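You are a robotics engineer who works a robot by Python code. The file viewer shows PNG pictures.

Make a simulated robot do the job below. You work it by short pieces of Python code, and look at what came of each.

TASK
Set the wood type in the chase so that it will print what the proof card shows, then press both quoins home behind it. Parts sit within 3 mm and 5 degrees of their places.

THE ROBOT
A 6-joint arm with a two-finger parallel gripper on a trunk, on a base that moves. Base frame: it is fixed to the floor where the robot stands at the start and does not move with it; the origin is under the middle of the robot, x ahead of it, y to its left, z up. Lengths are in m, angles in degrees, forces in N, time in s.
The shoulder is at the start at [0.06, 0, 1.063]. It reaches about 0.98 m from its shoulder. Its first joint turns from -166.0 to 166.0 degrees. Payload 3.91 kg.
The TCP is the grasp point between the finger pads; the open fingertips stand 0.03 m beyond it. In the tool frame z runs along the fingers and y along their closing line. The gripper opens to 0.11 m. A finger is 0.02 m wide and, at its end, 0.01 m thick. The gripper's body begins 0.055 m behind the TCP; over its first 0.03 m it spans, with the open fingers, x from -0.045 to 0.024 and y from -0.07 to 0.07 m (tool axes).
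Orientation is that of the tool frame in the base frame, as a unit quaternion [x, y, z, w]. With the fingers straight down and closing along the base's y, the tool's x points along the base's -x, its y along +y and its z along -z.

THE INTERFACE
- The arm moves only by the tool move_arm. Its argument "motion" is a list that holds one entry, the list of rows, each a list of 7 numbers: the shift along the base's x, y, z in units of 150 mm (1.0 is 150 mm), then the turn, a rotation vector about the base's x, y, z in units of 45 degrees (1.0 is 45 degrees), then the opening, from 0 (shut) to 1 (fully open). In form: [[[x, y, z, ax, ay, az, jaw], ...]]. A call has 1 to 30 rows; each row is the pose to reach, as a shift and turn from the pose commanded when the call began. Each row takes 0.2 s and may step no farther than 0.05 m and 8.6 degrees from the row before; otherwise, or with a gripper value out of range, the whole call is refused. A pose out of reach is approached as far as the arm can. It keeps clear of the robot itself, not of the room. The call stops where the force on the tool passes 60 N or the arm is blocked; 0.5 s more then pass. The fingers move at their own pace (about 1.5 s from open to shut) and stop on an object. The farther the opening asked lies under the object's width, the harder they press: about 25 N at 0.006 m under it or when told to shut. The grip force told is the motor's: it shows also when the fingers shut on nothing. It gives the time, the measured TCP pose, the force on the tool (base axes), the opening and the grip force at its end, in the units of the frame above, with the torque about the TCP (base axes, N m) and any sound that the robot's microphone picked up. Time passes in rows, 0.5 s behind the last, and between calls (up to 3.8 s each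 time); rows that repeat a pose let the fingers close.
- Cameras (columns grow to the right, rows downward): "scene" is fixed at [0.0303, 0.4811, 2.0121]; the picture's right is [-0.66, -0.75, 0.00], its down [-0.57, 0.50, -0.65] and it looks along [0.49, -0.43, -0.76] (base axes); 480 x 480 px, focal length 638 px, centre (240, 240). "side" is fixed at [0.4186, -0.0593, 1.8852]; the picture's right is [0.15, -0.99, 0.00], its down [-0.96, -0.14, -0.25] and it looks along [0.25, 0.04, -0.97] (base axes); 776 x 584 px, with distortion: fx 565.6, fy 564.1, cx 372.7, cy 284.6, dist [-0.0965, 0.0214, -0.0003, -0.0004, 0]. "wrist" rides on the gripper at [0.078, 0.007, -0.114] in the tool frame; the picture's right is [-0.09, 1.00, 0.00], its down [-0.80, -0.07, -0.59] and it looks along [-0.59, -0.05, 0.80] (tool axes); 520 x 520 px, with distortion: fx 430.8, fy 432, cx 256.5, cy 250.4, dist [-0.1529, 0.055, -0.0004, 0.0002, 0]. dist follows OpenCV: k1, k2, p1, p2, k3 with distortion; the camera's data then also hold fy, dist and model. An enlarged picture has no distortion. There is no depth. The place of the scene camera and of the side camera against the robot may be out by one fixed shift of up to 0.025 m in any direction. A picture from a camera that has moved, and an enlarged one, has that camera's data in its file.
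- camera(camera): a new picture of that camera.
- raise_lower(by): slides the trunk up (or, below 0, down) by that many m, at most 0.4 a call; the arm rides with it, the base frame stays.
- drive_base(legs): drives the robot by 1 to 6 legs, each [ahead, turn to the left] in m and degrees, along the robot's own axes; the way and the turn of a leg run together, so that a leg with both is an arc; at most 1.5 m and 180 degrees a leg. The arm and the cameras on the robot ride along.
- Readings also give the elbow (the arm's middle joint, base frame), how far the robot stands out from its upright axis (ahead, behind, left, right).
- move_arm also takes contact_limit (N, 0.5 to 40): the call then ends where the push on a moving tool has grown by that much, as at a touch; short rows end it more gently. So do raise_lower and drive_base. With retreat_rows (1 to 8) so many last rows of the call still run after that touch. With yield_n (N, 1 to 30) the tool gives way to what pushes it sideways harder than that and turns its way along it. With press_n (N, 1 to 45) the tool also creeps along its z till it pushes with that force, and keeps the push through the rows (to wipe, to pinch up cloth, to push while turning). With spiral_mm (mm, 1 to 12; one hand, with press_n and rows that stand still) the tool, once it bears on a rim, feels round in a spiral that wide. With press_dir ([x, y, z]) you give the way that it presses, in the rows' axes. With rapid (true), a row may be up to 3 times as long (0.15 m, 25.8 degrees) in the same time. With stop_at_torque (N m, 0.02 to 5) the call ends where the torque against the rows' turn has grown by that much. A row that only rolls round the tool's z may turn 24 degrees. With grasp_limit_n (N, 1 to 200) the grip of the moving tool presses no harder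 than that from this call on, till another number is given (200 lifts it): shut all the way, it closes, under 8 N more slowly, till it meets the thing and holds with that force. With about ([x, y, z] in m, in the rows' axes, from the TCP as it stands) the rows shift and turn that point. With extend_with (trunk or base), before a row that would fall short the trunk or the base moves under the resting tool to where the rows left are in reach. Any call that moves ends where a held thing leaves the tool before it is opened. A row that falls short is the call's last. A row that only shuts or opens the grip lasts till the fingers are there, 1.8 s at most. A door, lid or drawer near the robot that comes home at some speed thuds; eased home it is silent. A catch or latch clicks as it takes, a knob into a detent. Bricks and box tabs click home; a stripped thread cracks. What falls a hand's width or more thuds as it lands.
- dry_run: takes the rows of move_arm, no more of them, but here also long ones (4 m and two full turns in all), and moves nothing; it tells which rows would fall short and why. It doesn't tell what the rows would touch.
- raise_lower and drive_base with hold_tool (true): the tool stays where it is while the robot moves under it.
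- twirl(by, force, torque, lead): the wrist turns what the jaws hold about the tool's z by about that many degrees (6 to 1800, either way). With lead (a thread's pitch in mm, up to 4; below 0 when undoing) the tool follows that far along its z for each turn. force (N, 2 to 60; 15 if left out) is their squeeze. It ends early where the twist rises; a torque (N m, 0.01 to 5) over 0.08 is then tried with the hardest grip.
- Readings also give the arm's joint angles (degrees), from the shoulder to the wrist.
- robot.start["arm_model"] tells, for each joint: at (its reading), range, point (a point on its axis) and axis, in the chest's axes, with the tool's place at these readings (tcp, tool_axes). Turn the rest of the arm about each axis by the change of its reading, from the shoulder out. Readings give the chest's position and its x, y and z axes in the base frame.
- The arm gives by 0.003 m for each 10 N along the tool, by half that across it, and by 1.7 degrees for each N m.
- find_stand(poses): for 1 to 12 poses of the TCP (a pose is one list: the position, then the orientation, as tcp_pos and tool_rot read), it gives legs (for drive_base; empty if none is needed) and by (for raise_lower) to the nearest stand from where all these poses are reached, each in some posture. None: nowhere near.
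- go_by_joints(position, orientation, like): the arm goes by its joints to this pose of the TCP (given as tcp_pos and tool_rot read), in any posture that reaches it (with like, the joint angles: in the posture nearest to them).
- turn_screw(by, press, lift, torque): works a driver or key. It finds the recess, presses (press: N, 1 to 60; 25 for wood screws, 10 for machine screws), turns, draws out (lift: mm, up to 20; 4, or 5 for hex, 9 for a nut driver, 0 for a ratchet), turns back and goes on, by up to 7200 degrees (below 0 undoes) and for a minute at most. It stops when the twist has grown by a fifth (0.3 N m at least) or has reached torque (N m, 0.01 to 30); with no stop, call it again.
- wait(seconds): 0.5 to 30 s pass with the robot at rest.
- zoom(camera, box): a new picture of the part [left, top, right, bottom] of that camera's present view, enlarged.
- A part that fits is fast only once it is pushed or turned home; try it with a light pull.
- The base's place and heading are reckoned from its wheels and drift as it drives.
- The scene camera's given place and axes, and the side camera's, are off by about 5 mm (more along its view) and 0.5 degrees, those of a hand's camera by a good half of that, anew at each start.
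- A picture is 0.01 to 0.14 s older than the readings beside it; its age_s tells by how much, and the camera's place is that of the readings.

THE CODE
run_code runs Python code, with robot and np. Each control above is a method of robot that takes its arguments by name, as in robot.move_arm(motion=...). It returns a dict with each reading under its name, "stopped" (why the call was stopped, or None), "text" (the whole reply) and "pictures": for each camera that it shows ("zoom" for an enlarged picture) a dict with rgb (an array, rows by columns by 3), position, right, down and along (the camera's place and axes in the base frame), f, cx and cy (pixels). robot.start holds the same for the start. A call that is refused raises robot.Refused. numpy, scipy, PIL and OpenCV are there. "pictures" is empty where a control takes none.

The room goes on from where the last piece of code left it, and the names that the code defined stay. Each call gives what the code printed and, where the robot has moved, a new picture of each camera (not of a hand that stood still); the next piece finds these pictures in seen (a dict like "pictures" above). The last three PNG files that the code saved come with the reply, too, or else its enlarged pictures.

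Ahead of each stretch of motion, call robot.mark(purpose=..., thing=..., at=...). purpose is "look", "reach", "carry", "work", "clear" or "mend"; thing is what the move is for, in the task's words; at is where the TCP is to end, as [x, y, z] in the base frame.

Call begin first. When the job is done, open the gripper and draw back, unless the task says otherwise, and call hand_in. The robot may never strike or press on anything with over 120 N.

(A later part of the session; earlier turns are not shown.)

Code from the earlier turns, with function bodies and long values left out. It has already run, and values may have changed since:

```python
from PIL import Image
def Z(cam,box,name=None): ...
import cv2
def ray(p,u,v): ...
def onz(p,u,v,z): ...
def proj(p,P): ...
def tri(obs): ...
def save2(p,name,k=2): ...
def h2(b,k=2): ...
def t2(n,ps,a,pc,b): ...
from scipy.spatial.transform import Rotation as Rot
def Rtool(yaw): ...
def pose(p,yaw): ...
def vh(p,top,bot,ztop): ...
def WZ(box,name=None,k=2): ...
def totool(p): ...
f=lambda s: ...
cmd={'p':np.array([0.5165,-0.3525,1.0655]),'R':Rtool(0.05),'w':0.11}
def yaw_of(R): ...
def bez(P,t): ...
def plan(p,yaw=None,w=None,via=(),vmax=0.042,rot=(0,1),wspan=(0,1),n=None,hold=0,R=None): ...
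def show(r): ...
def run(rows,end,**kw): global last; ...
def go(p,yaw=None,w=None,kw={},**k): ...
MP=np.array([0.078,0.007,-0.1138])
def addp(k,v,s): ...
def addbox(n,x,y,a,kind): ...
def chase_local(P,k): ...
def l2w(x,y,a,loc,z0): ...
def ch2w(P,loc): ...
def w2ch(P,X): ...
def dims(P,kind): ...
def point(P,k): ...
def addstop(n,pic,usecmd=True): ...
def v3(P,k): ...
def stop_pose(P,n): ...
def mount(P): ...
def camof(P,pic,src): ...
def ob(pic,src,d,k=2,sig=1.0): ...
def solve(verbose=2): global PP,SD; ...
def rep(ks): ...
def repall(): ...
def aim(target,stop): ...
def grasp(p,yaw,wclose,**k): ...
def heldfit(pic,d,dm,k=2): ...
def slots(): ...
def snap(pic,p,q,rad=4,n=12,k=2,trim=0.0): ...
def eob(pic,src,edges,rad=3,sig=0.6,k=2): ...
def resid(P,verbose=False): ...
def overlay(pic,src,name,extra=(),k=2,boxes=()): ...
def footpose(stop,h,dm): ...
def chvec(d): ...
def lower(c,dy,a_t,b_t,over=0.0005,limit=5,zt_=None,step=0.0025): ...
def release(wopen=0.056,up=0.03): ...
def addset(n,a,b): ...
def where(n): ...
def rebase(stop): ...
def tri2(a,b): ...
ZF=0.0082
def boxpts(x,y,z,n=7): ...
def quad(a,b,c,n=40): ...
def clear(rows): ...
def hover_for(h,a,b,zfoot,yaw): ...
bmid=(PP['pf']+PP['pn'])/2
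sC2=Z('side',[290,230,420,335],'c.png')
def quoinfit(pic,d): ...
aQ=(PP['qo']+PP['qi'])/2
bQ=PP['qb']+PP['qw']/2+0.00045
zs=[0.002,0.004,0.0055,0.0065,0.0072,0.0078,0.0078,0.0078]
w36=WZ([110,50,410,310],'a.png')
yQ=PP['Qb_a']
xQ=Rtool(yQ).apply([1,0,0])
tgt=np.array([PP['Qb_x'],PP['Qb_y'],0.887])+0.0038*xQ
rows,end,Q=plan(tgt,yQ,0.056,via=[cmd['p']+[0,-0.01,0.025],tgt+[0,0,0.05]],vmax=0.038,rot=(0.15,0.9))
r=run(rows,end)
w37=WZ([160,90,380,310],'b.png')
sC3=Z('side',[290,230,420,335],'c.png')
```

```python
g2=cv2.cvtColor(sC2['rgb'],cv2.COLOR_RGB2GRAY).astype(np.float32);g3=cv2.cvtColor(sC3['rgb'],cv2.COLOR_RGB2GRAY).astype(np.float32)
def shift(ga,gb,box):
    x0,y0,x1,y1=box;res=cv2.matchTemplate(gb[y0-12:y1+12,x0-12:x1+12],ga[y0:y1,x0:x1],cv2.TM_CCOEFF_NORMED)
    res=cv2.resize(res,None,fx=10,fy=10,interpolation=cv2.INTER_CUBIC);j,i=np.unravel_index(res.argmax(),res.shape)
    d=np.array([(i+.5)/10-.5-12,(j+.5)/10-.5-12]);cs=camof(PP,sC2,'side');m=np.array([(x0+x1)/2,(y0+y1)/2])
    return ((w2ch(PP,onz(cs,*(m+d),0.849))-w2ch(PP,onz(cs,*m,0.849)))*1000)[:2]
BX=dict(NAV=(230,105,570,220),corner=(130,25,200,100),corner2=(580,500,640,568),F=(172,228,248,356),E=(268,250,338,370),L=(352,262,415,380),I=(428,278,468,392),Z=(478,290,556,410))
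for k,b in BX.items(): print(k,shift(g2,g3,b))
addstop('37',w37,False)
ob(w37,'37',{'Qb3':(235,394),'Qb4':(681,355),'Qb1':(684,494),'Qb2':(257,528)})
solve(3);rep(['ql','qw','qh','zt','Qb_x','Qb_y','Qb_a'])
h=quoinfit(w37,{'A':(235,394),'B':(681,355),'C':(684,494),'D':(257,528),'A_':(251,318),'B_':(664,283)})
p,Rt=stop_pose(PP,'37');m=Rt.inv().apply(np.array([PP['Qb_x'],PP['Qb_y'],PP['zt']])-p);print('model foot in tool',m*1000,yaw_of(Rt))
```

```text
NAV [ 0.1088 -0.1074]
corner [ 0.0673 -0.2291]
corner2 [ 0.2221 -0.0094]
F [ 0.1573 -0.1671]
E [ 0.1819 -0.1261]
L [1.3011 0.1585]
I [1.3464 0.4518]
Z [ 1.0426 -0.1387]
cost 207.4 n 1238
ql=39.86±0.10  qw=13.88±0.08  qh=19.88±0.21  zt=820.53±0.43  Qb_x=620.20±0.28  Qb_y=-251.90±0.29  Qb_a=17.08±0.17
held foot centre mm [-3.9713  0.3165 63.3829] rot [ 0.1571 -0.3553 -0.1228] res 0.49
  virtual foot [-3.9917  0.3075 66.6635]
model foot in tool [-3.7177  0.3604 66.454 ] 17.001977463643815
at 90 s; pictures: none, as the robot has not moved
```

```python
rebase('37')
tgt=np.array([PP['Qb_x'],PP['Qb_y'],PP['zt']+0.0118+0.03])+0.0046*xQ
robot.mark(purpose="reach",thing="quoin",at=tgt.tolist())
r=grasp(tgt,yaw_of(cmd['R'])+PP['Qb_a']-yaw_of(Rt),0.030)
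w38=WZ([170,110,360,300],'a.png')
```

```text
t 92.4 tcp [0.6157, -0.2532, 0.862] yaw 17.02 rot [-0.148, 0.989, 0.0, 0.001] F [-0.2, -0.1, 0.6] T [0.02, -0.02, 0.03] w 0.0392 g 22.5 stop None
    ['mean force: [-0.2, 0.07, 0.18]', 'joint angles: [35.2, 32.0, 0.0, 121.7, 0.1, 26.3, -52.2]', "joints allow a turn about the tool's z of: [220.0, -120.0]", 'trunk travel left (down, up): [-0.488, 0.122]']
    cmd [ 0.6158 -0.2532  0.8623] err mm [-0.0998  0.0411 -0.3334]
at 92 s; pictures: scene, wrist, side, a.png
```

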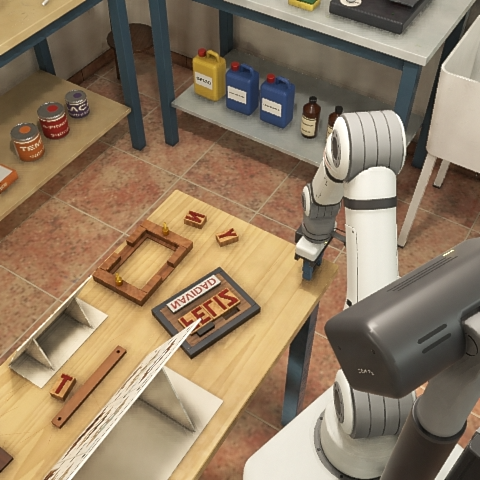

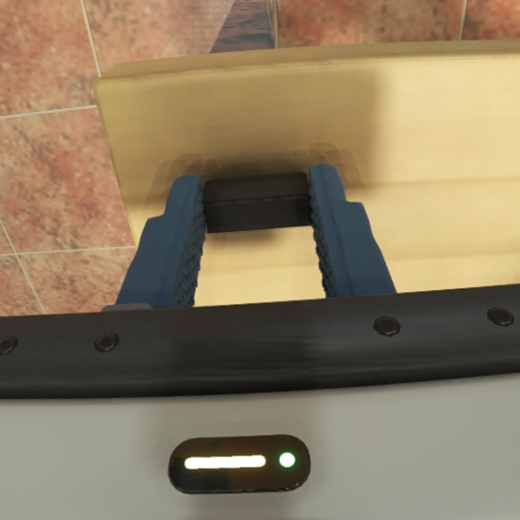

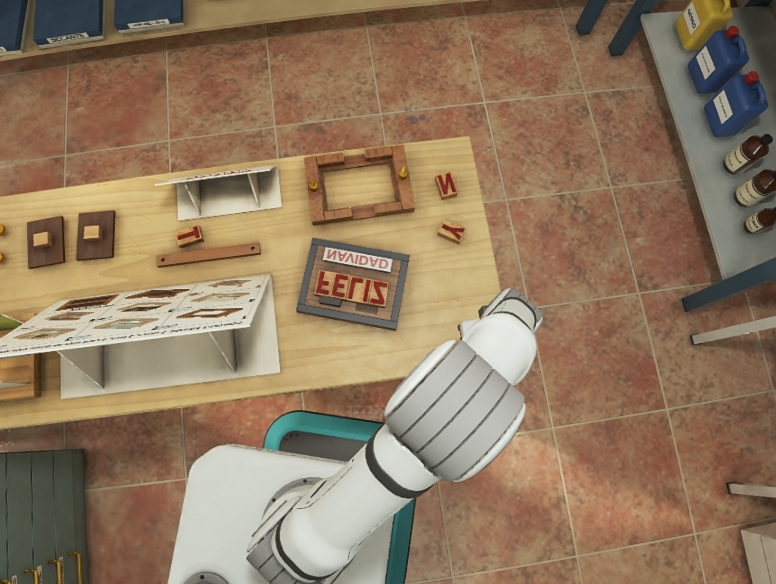

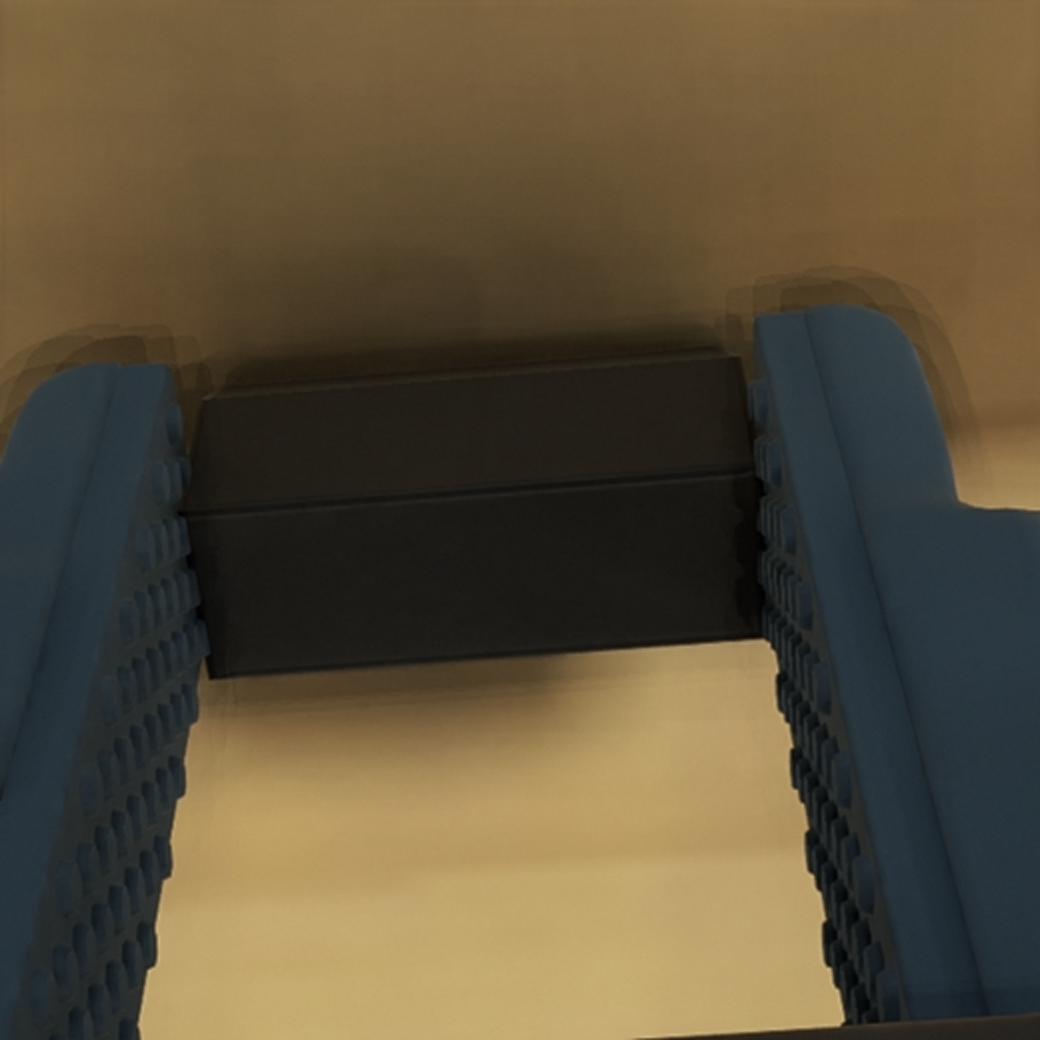

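```python
hQ=quoinfit(w38,{'A':(180,514),'B':(763,467),'C':(765,638),'D':(209,680),'A_':(202,401),'B_':(740,357)})
hov=hover_for(hQ,aQ,bQ-0.0015,PP['H']+0.008,PP['ch_a'])
robot.mark(purpose="carry",thing="quoin",at=(hov-[0,0,0.018]).tolist())
r=go(hov,PP['ch_a'],via=[cmd['p']+[0,0,0.075],hov+[-0.004,0,0.05]],rot=(0.1,0.9),vmax=0.03)
w39a=WZ([0,50,260,310],'a.png');w39Q=WZ([170,110,360,300],'b.png');w39c=WZ([260,50,520,310],'c.png')
```

```text
held foot centre mm [-4.7809 -0.1056 38.8363] rot [ 0.1831  0.0473 -0.0227] res 0.84
  virtual foot [-4.7782 -0.1161 42.117 ]
t 95.1 tcp [0.6415, -0.0314, 0.8897] yaw -2.41 rot [0.021, 1.0, -0.001, 0.0] F [-0.1, -0.1, -0.1] T [-0.01, 0.02, -0.01] w 0.0392 g 22.2 stop None
    ['joint angles: [4.8, 23.8, 0.0, 131.0, -0.2, 25.3, -2.1]', "joints allow a turn about the tool's z of: [170.0, -170.0]", 'trunk travel left (down, up): [-0.488, 0.122]']
    cmd [ 0.6405 -0.0316  0.8891] err mm [1.0409 0.2296 0.6401]
at 95 s; pictures: scene, wrist, side, a.png, b.png, c.png
```

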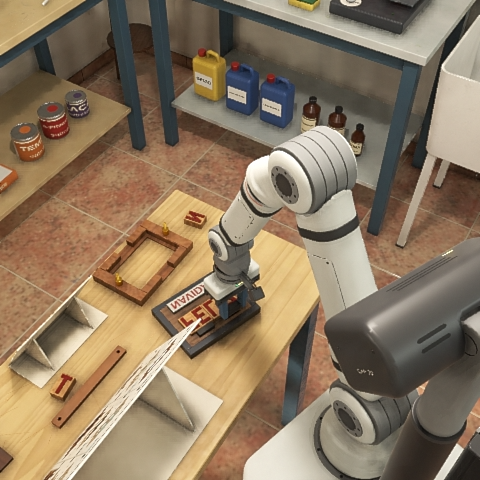

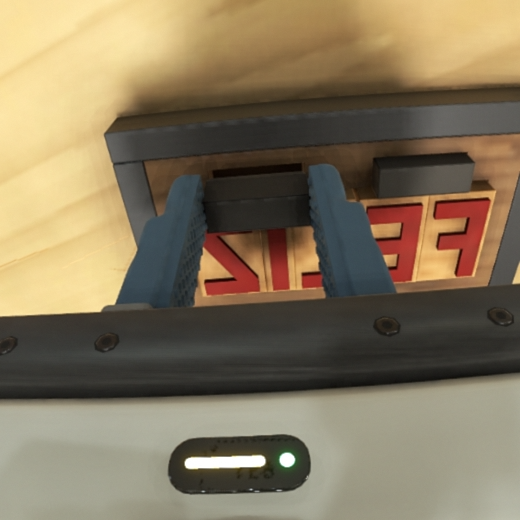

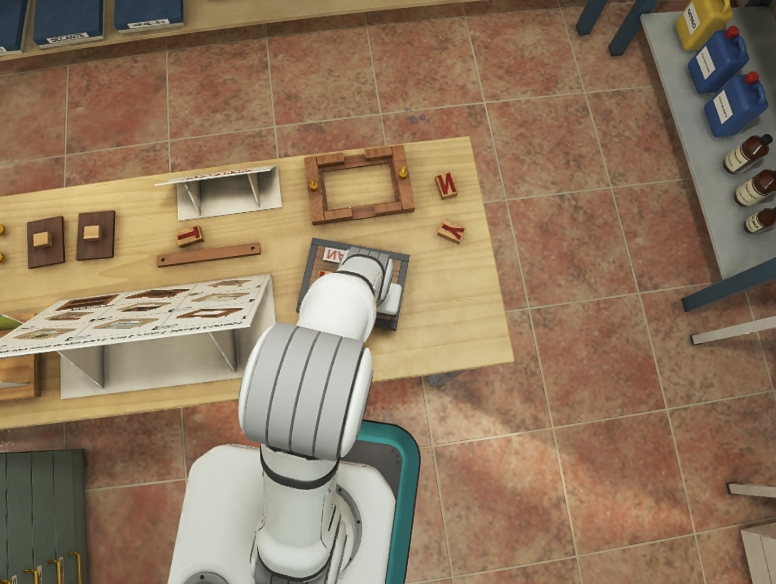

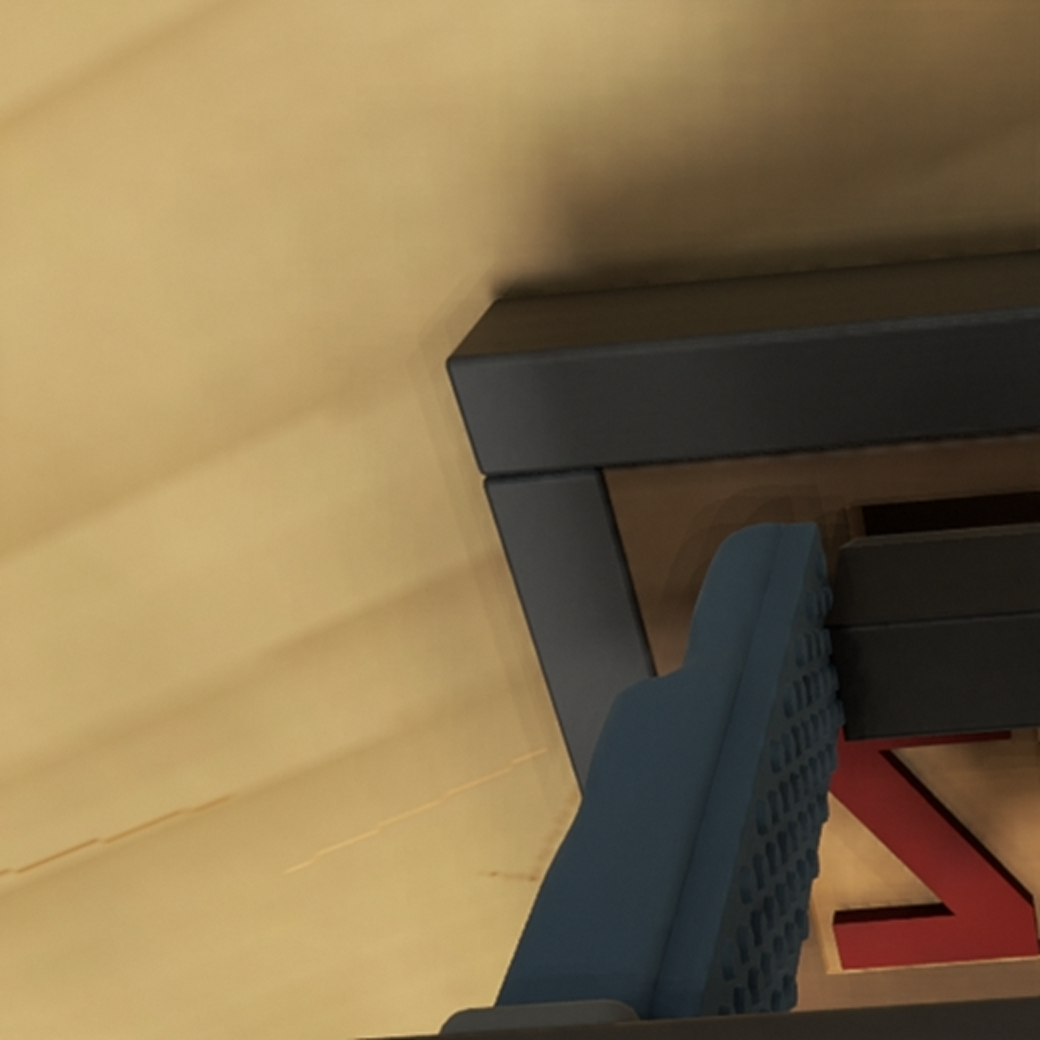

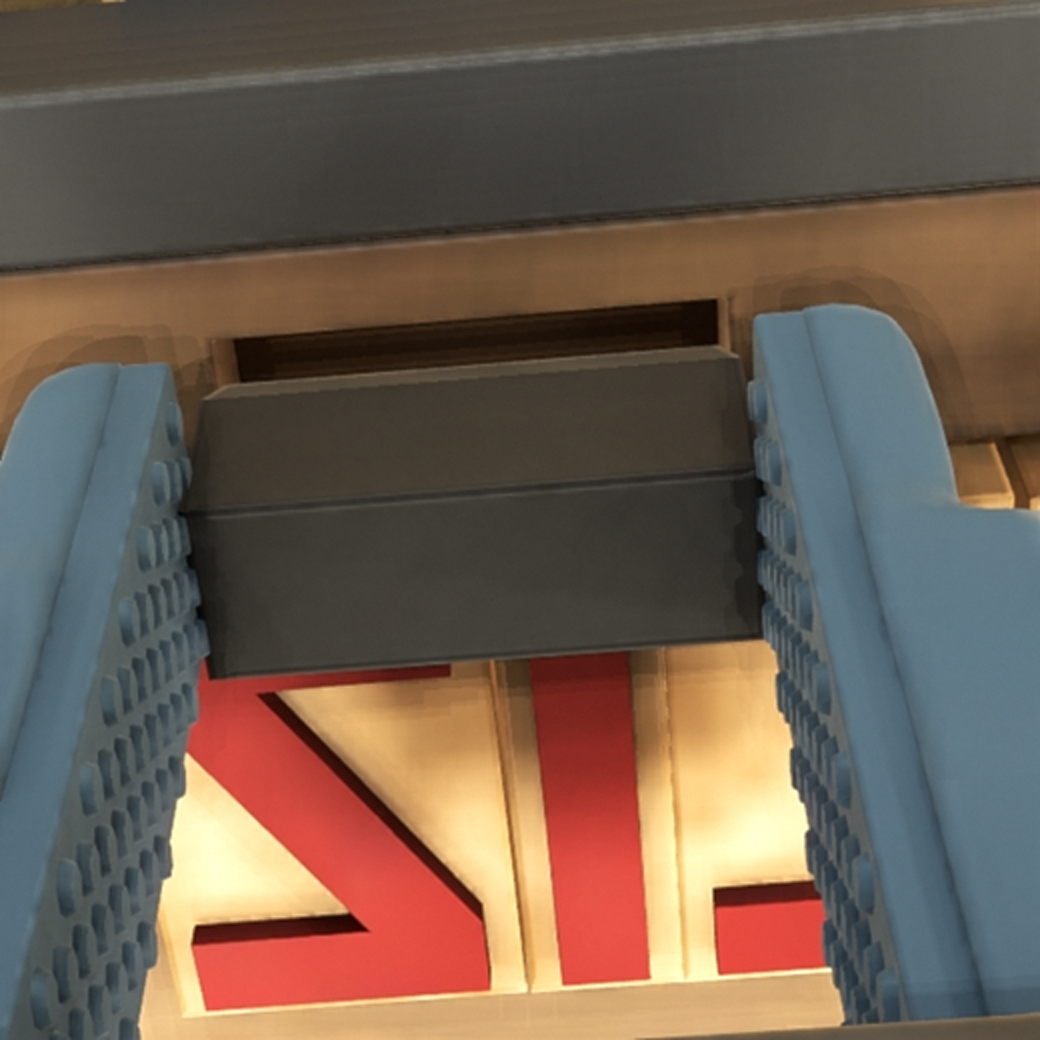

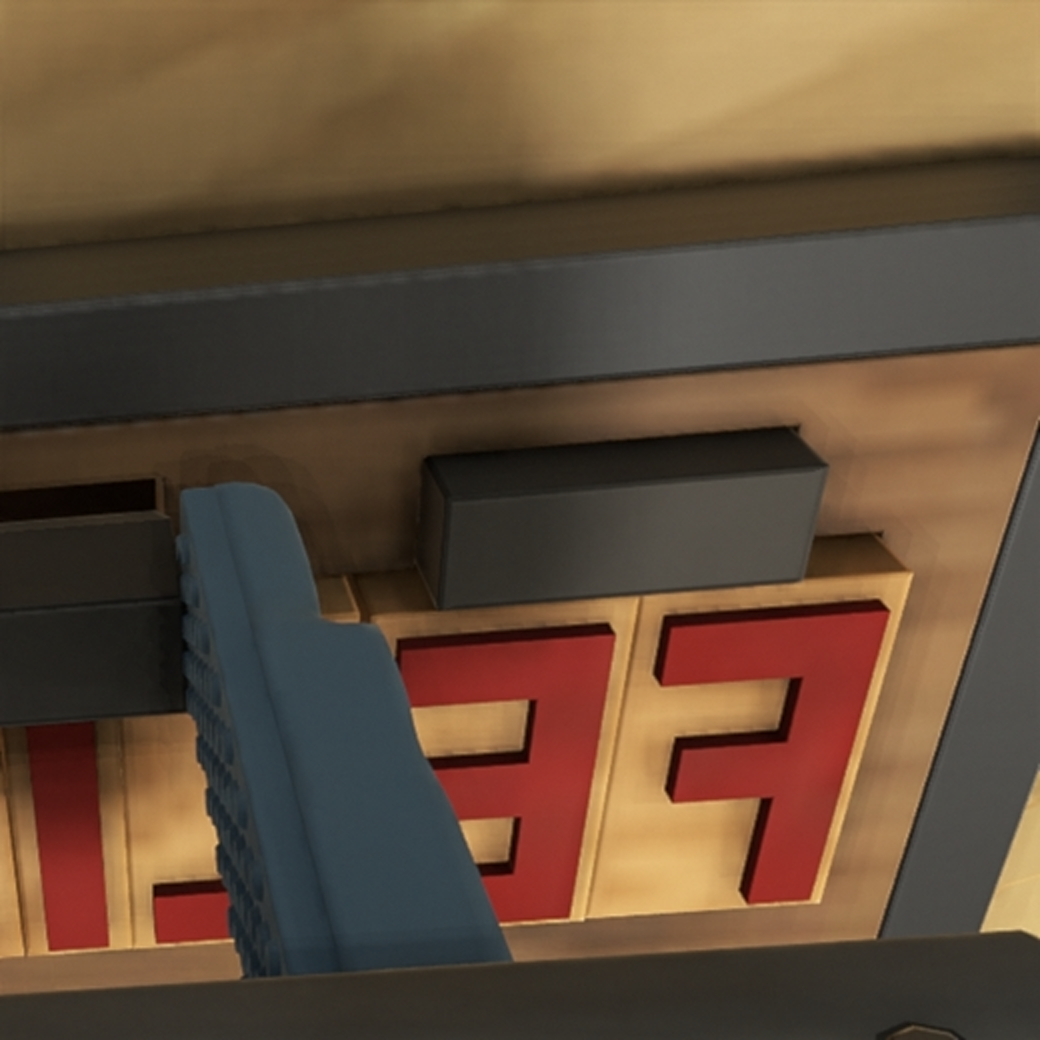

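```python
addset('Qa',-aQ,bQ);addstop('39',w39a,False)
ob(w39a,'39',{'NR':(445,362),'q2R':(845,507)})
ob(w39Q,'39',{'q2R':(212,340),'q2L':(729,297)})
ob(w39c,'39',{'q2L':(163,477),'q1L':(799,426),'q1R':(422,457),'pNL':(884,532),'sF4':(912,572),'sF1':(820,902),'sQa4':(828,464),'sQa1':(803,580),'sQa2':(438,610),'sQa3':(446,498)})
eob(w39a,'39',{('NR','FR'):((491,500),(577,780))})
eob(w39c,'39',{('NL','FL'):((1036,785),(985,920))})
eob(w39Q,'39',{('q2L','q2R'):((705,299),(245,337))})
solve(3);where('Qa')
hQ=quoinfit(w39Q,{'A':(180,514),'B':(763,467),'C':(765,638),'D':(209,680),'A_':(202,401),'B_':(740,357)})
c,dy=footpose('39',hQ,(PP['qw'],PP['ql']))
```

```text
cost 219.2 n 1288
Qa a -54.82..-14.84 b -52.44..-38.22 top 27.94 yaw 0.52
held foot centre mm [-4.7758 -0.1103 38.8294] rot [ 0.1698  0.0413 -0.021 ] res 0.82
  virtual foot [-4.7734 -0.12   42.1085]
foot corners in chase mm
 [[ 54.7047 -53.4275  27.0243]
 [ 14.8457 -53.3507  26.8668]
 [ 14.8726 -39.4849  26.8296]
 [ 54.7315 -39.5617  26.9871]] 
 centre [ 34.7886 -46.4562  26.9269] yaw off 89.89 | pocket a ±67.75 b -38.61..10.55 rim 18.42 floor 6.05
at 95 s; pictures: none, as the robot has not moved
```

```python
r=lower(c,(dy-90),aQ-0.0001,bQ,zt_=ZF,over=0.0005,limit=6,step=0.002)
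w40Q=WZ([170,110,360,300],'a.png')
if r['tcp_pos'][2]<0.8738:
    robot.mark(purpose="work",thing="quoin",at=[r['tcp_pos'][0],r['tcp_pos'][1],0.871])
    r=run([[0,0,0,0,0,0,cmd['w']/0.11]]*7,dict(cmd),press_n=25)
    w41Q=WZ([170,110,360,300],'b.png');w41c=WZ([260,50,520,310],'c.png')
```

```text
lat mm [ 1.1703 -0.1544  0.    ] dz 19.22693460115947 rows 11
t 97.6 tcp [0.6413, -0.0327, 0.8727] yaw -2.41 rot [0.021, 1.0, 0.0, 0.001] F [1.0, 1.6, 4.0] T [0.08, -0.09, 0.01] w 0.0392 g 23.2 stop None
    ['joint angles: [4.9, 26.6, 0.0, 131.1, 0.0, 22.3, -2.4]', "joints allow a turn about the tool's z of: [170.0, -170.0]", 'trunk travel left (down, up): [-0.488, 0.122]', 'heard: snap']
    cmd [ 0.6416 -0.0318  0.8698] err mm [-0.3294 -0.916   2.8671]
t 99.1 tcp [0.6413, -0.0315, 0.8693] yaw -2.41 rot [0.021, 1.0, 0.0, 0.002] F [0.7, 0.1, 26.0] T [0.01, -0.05, 0.01] w 0.0392 g 22.9 stop None
    ['mean force: [2.21, 0.54, 20.94]', 'joint angles: [4.9, 26.8, 0.0, 131.0, 0.0, 21.9, -2.4]', "joints allow a turn about the tool's z of: [170.0, -170.0]", 'trunk travel left (down, up): [-0.488, 0.122]']
    cmd [ 0.6416 -0.0318  0.8698] err mm [-0.3294  0.284  -0.5329]
at 99 s; pictures: scene, wrist, side, a.png, b.png, c.png
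```

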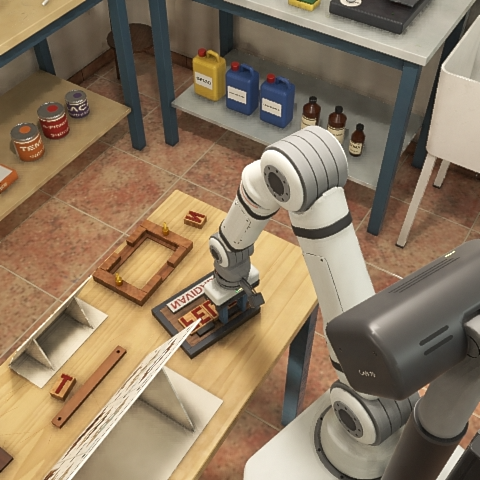

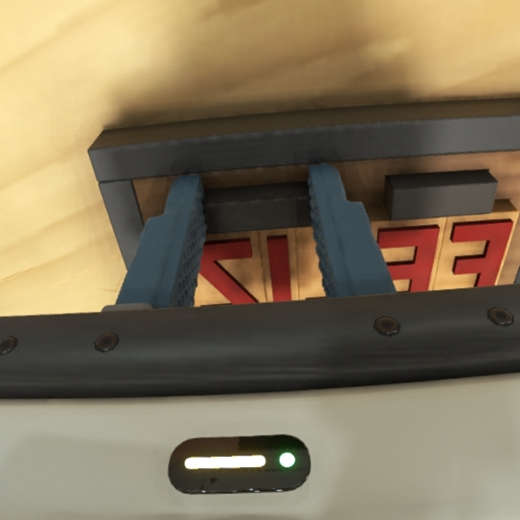

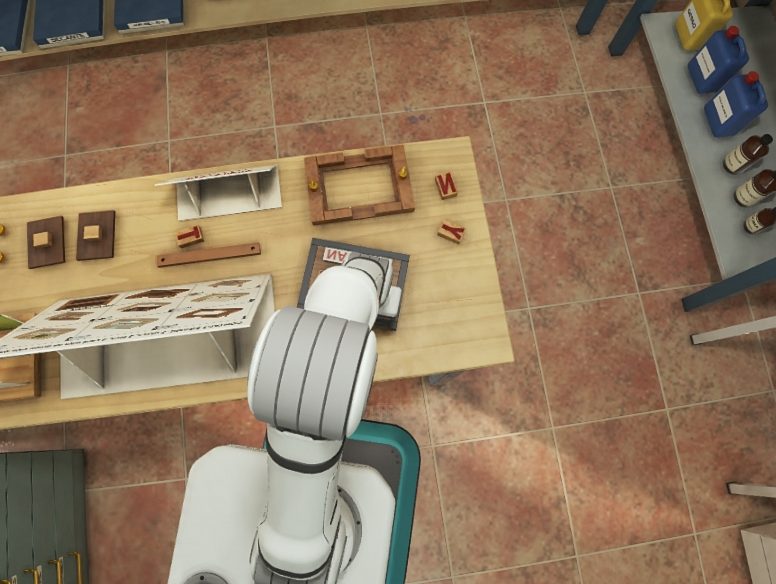

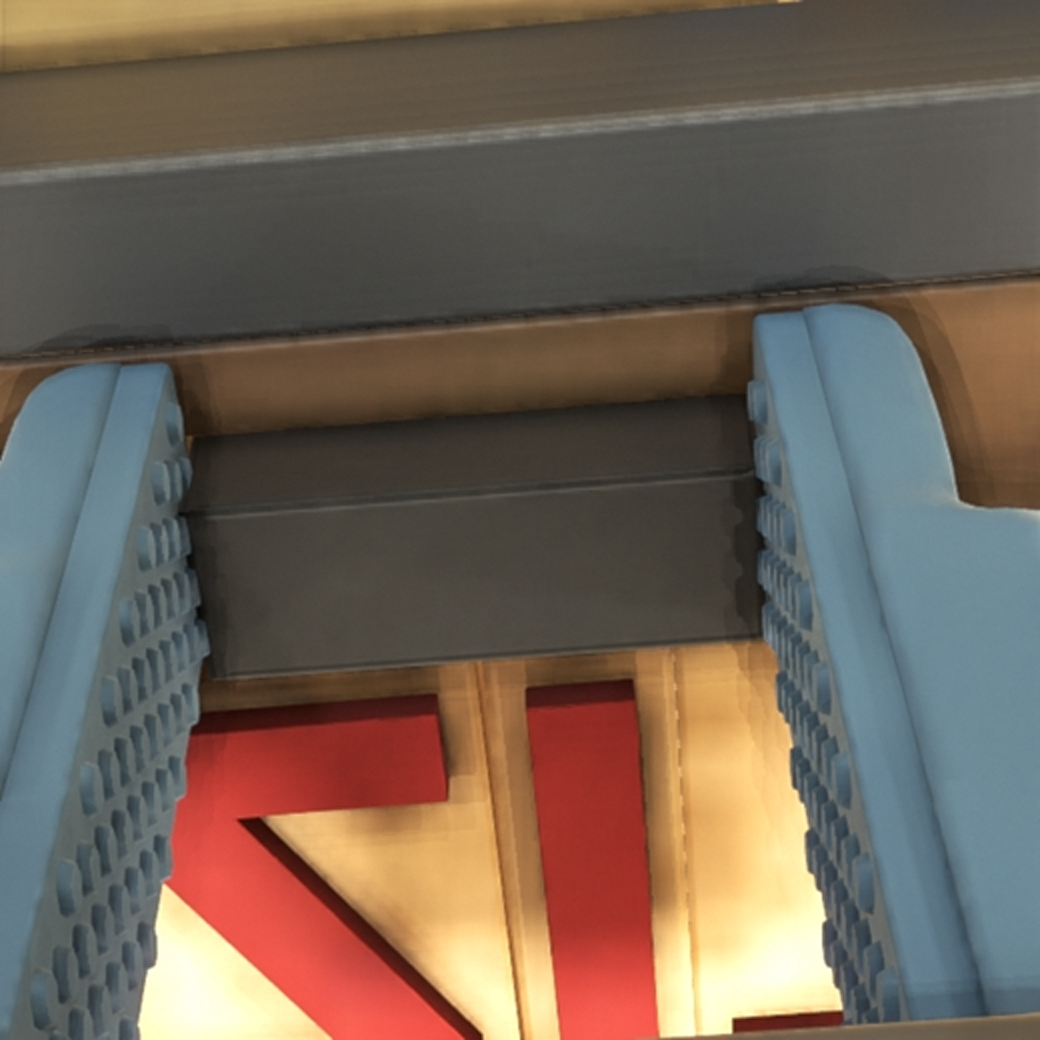

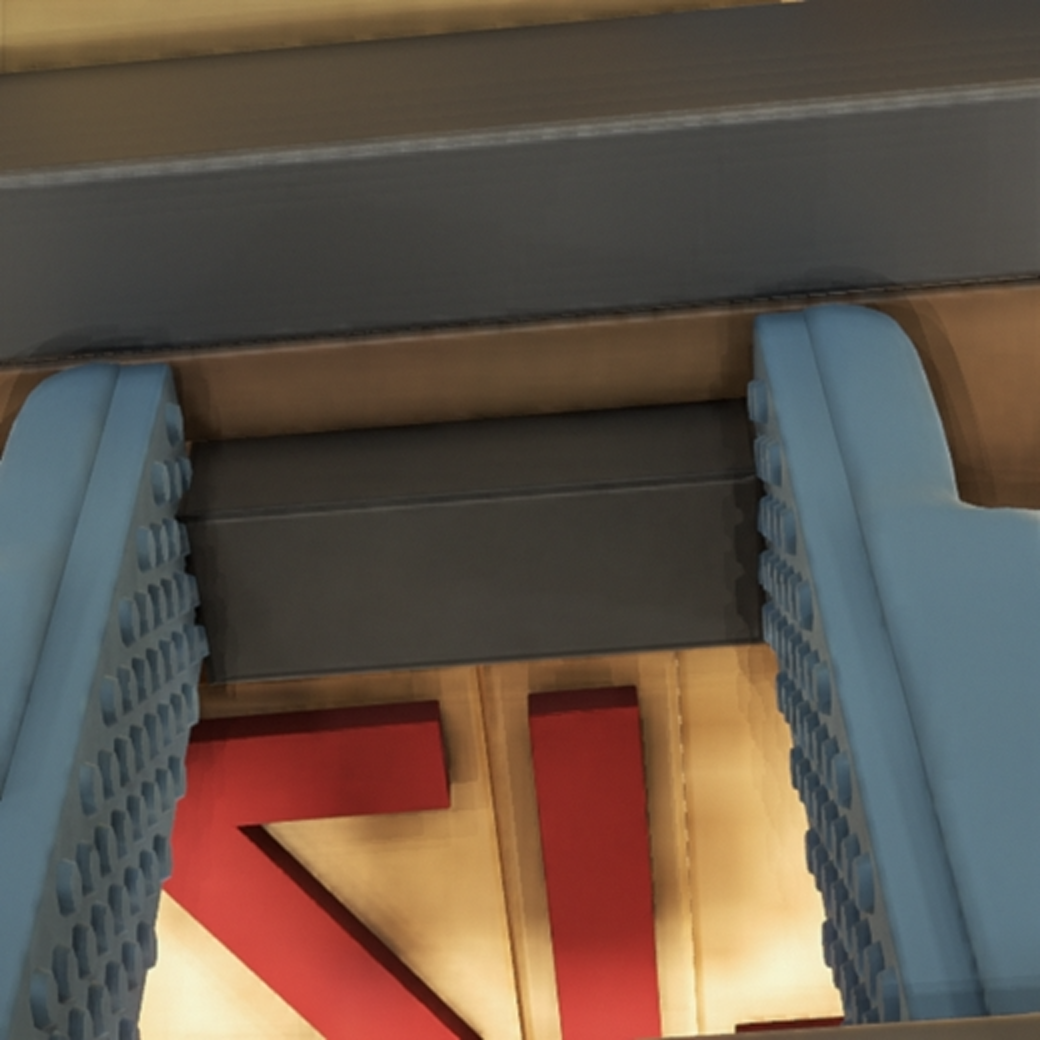

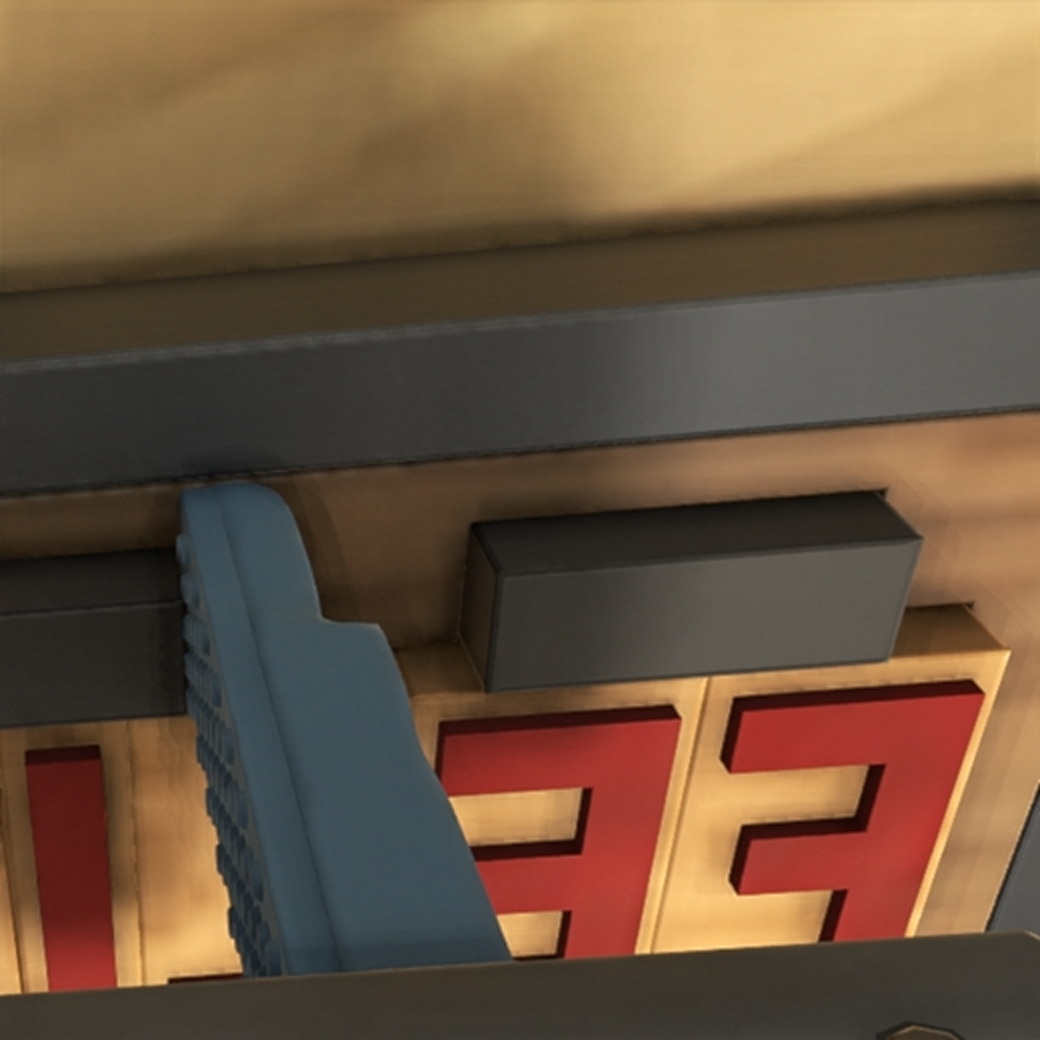

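```python
zs=[0.003,0.006,0.0085,0.010,0.0108,0.0114,0.0114,0.0114]
r=run([[0,0,z_/0.15,0,0,0,cmd['w']/0.11] for z_ in zs],dict(cmd),contact_limit=33)
w42Q=WZ([170,110,360,300],'a.png')
```

```text
t 100.9 tcp [0.6414, -0.0315, 0.8693] yaw -2.29 rot [0.02, 1.0, 0.0, 0.001] F [4.0, 0.5, -7.8] T [0.04, -0.18, 0.02] w 0.0392 g 22.9 stop None
    ['mean force: [3.99, -0.15, -8.48]', 'joint angles: [4.9, 26.6, 0.0, 131.2, 0.0, 22.0, -2.3]', "joints allow a turn about the tool's z of: [170.0, -170.0]", 'trunk travel left (down, up): [-0.488, 0.122]']
    cmd [ 0.6416 -0.0318  0.8698] err mm [-0.2294  0.284  -0.5329]
at 101 s; pictures: scene, wrist, side, a.png
```

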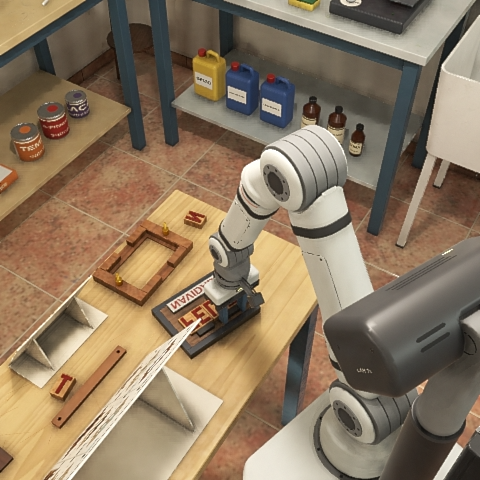

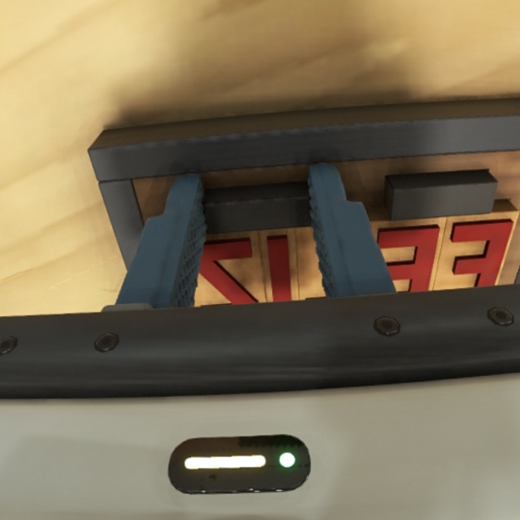

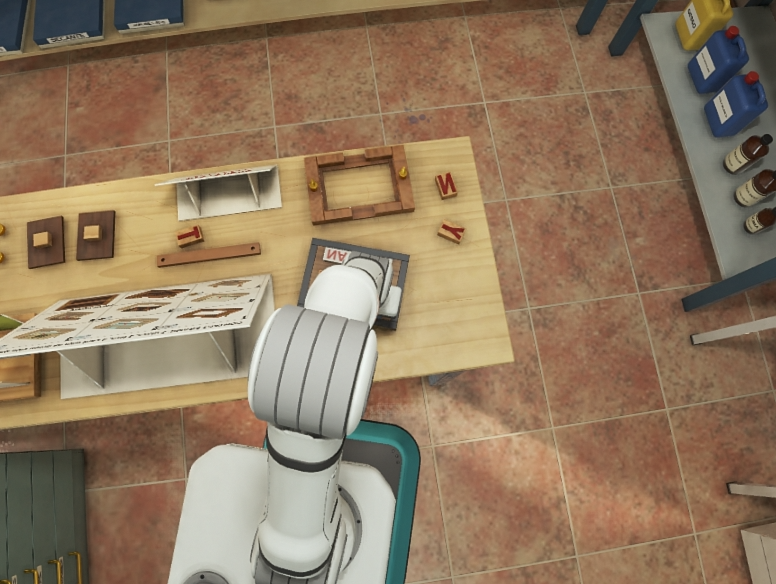

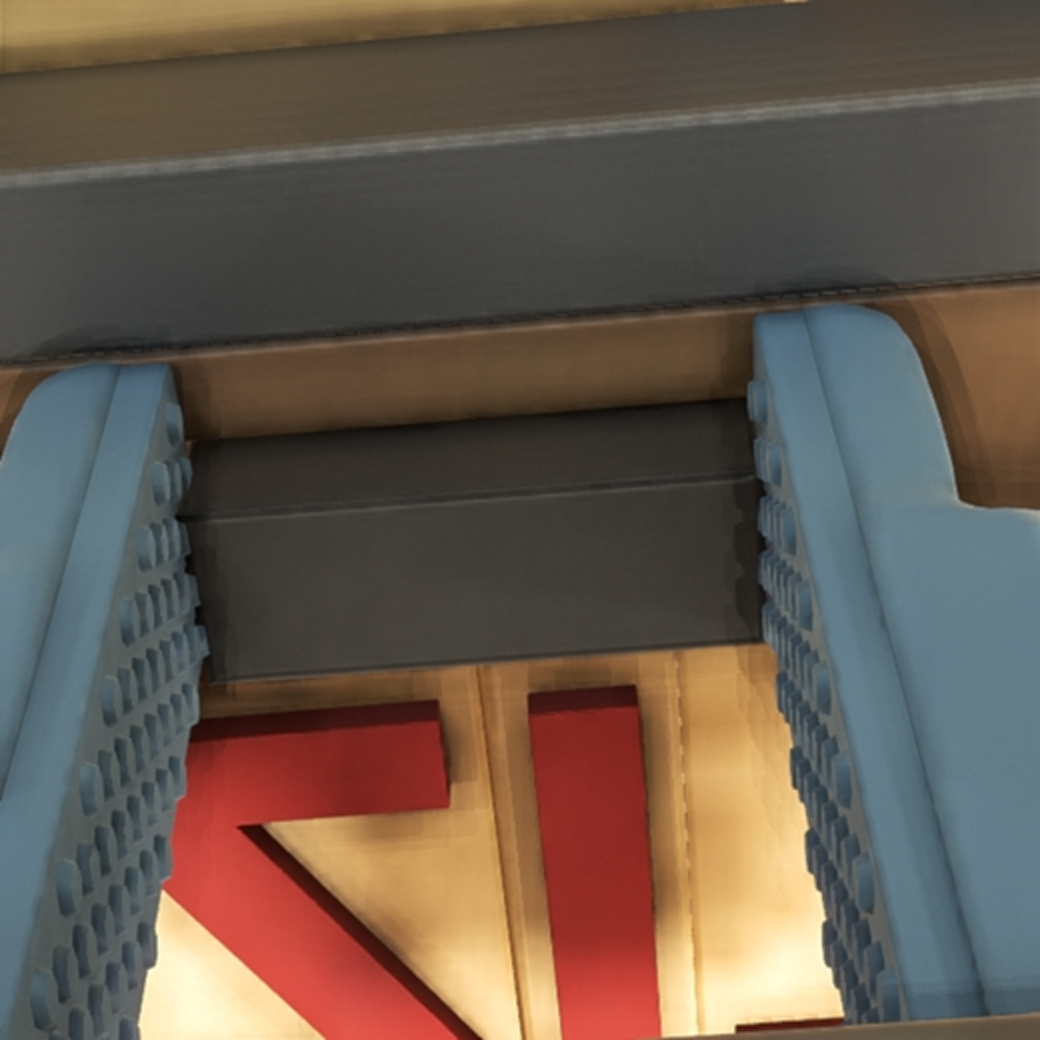

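```python
cmd['p']=np.array([0.6410,-0.0315,0.8725])
tgt=np.array([0.60,-0.24,1.03])
robot.mark(purpose="clear",thing="quoin",at=tgt.tolist())
cmd['w']=0.048
rows,end,Q=plan(tgt,None,0.11,via=[cmd['p']+[0,0,0.13]],wspan=(0.35,1.0),vmax=0.036)
rows=[[0,0,0,0,0,0,0.048/0.11]]+rows
r=run(rows,end)
sC4=Z('side',[290,230,420,335],'a.png');cC4=Z('scene',[155,260,255,360]);save2(cC4,'b.png')
s0=robot.start['pictures']['side']['rgb'];s1=r['pictures']['side']['rgb']
Image.fromarray(cv2.resize(np.vstack([s0[120:420,0:540],s1[120:420,0:540]]),None,fx=1.7,fy=1.7,interpolation=cv2.INTER_CUBIC)).save('c.png')
```

```text
t 104.8 tcp [0.6015, -0.2416, 1.0289] yaw -2.18 rot [0.019, 1.0, -0.001, 0.0] F [1.2, 1.2, 0.4] T [0.0, -0.02, 0.0] w 0.1101 g 0.1 stop None
    ['joint angles: [35.0, 11.6, 0.0, 119.2, -0.1, 49.1, -32.5]', "joints allow a turn about the tool's z of: [200.0, -140.0]", 'trunk travel left (down, up): [-0.488, 0.122]']
    cmd [ 0.6  -0.24  1.03] err mm [ 1.5 -1.6 -1.1]
Traceback (most recent call last):
  File "code73", line 9, in <module>
    s0=robot.start['pictures']['side']['rgb'];s1=r['pictures']['side']['rgb']
                                                 ~~~~~~~~~~~~~^^^^^^^^
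KeyError: 'side'
at 105 s; pictures: scene, wrist, side, a.png, b.png
```

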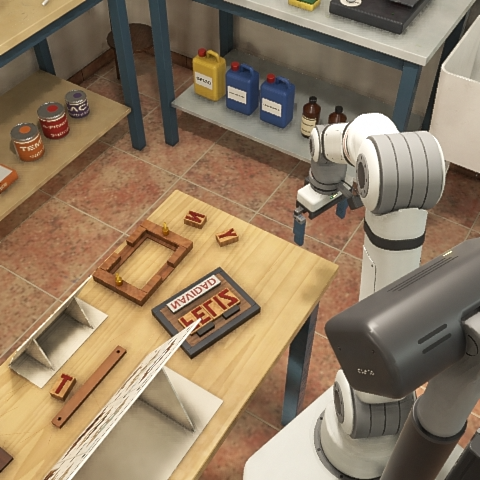

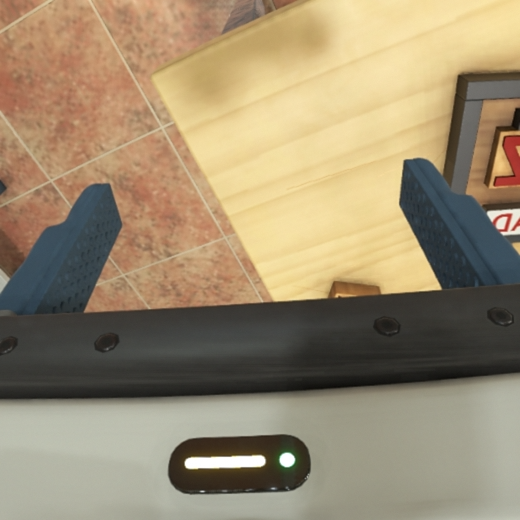

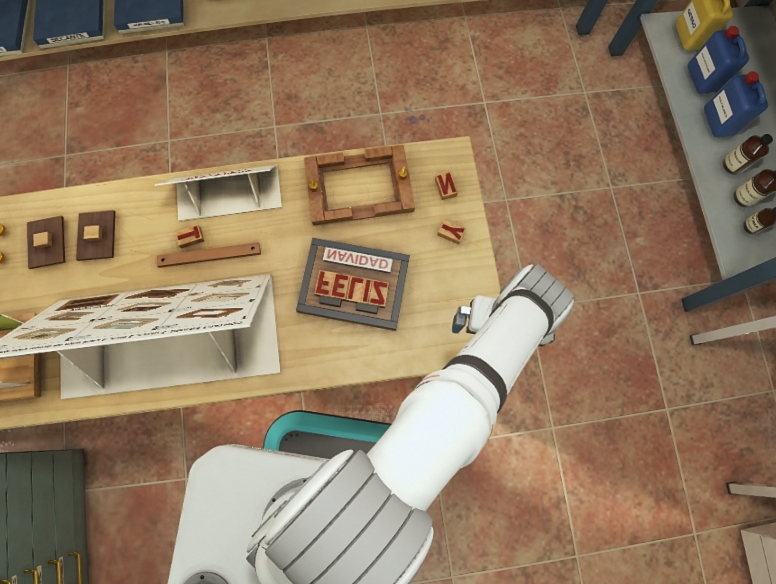

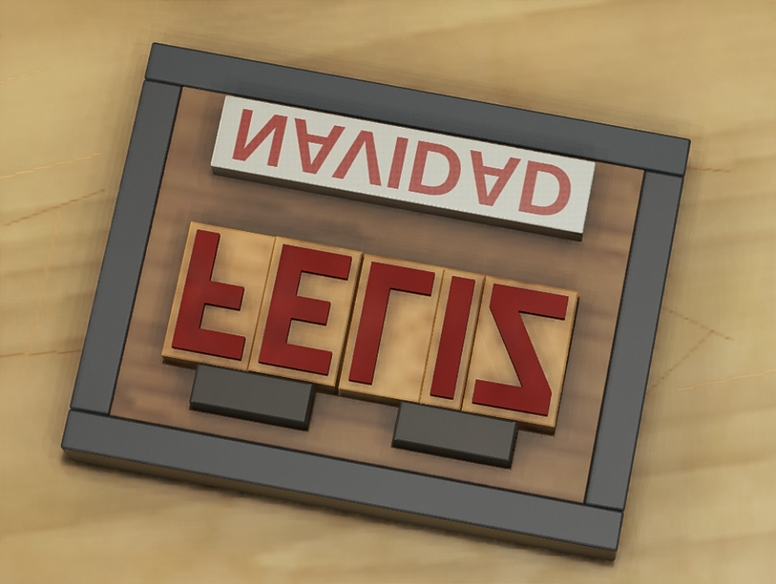

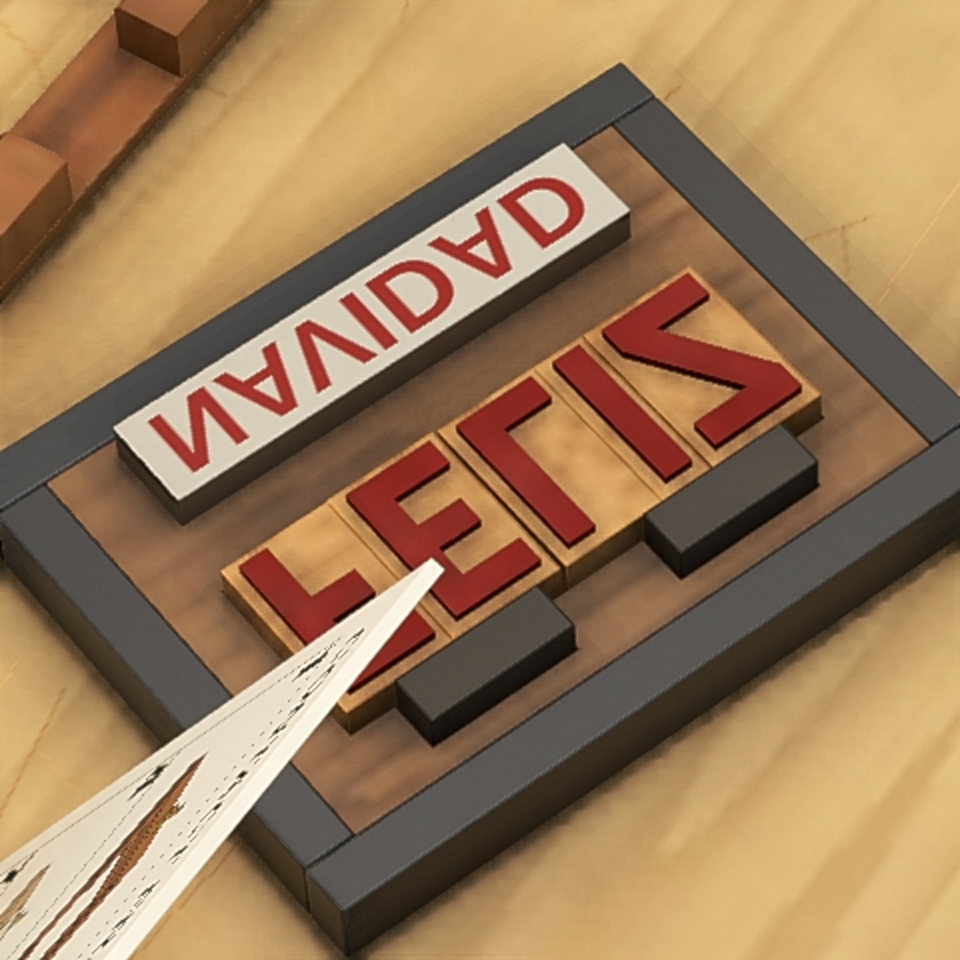

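```python
cs=camof(PP,sC4,'side');zf=PP['zt']+0.0293
a=np.arange(-0.1,0.1,0.0002);b=np.arange(-0.078,0.078,0.0002)
A,B=np.meshgrid(a,b);ang=np.radians(PP['ch_a'])
W_=np.c_[(PP['ch_x']+A*np.sin(ang)+B*np.cos(ang)).ravel(),(PP['ch_y']-A*np.cos(ang)+B*np.sin(ang)).ravel(),np.full(A.size,zf)]
U=proj(cs,W_).reshape(*A.shape,2).astype(np.float32)
pr=cv2.remap(sC4['rgb'],U[...,0],U[...,1],cv2.INTER_CUBIC);Image.fromarray(pr).save('a.png')
f_=pr.astype(int);red=((f_[...,0]>1.9*f_[...,1])&(f_[...,0]>80)&(B<0.012)&(B>-0.04)).astype(np.uint8)
n,lab,st,_=cv2.connectedComponentsWithStats(red);sl=slots()[0]
for nm,i in zip('FELIZ',sorted([i for i in range(1,n) if st[i,4]>1500],key=lambda i:st[i,0])):
    x,y,w,h=st[i,:4];print(nm,'off along %.1f across %.1f mm'%((a[x]+w*0.0001-sl[nm])*1000,(b[y]+h*0.0001-bmid)*1000),'size',round(w*0.2,1),round(h*0.2,1))
s0=robot.start['pictures']['side']['rgb'];s1=seen['side']['rgb']
Image.fromarray(cv2.resize(np.vstack([s0[120:420,0:540],s1[120:420,0:540]]),None,fx=1.7,fy=1.7,interpolation=cv2.INTER_CUBIC)).save('b.png')
```

```text
F off along -0.2 across 0.0 mm size 24.4 42.4
E off along -0.6 across 0.5 mm size 24.2 42.2
L off along 0.1 across 0.3 mm size 22.0 42.2
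I off along 0.1 across 0.3 mm size 8.2 42.2
Z off along 0.1 across 0.4 mm size 26.4 42.4
at 105 s; pictures: a.png, b.png
```

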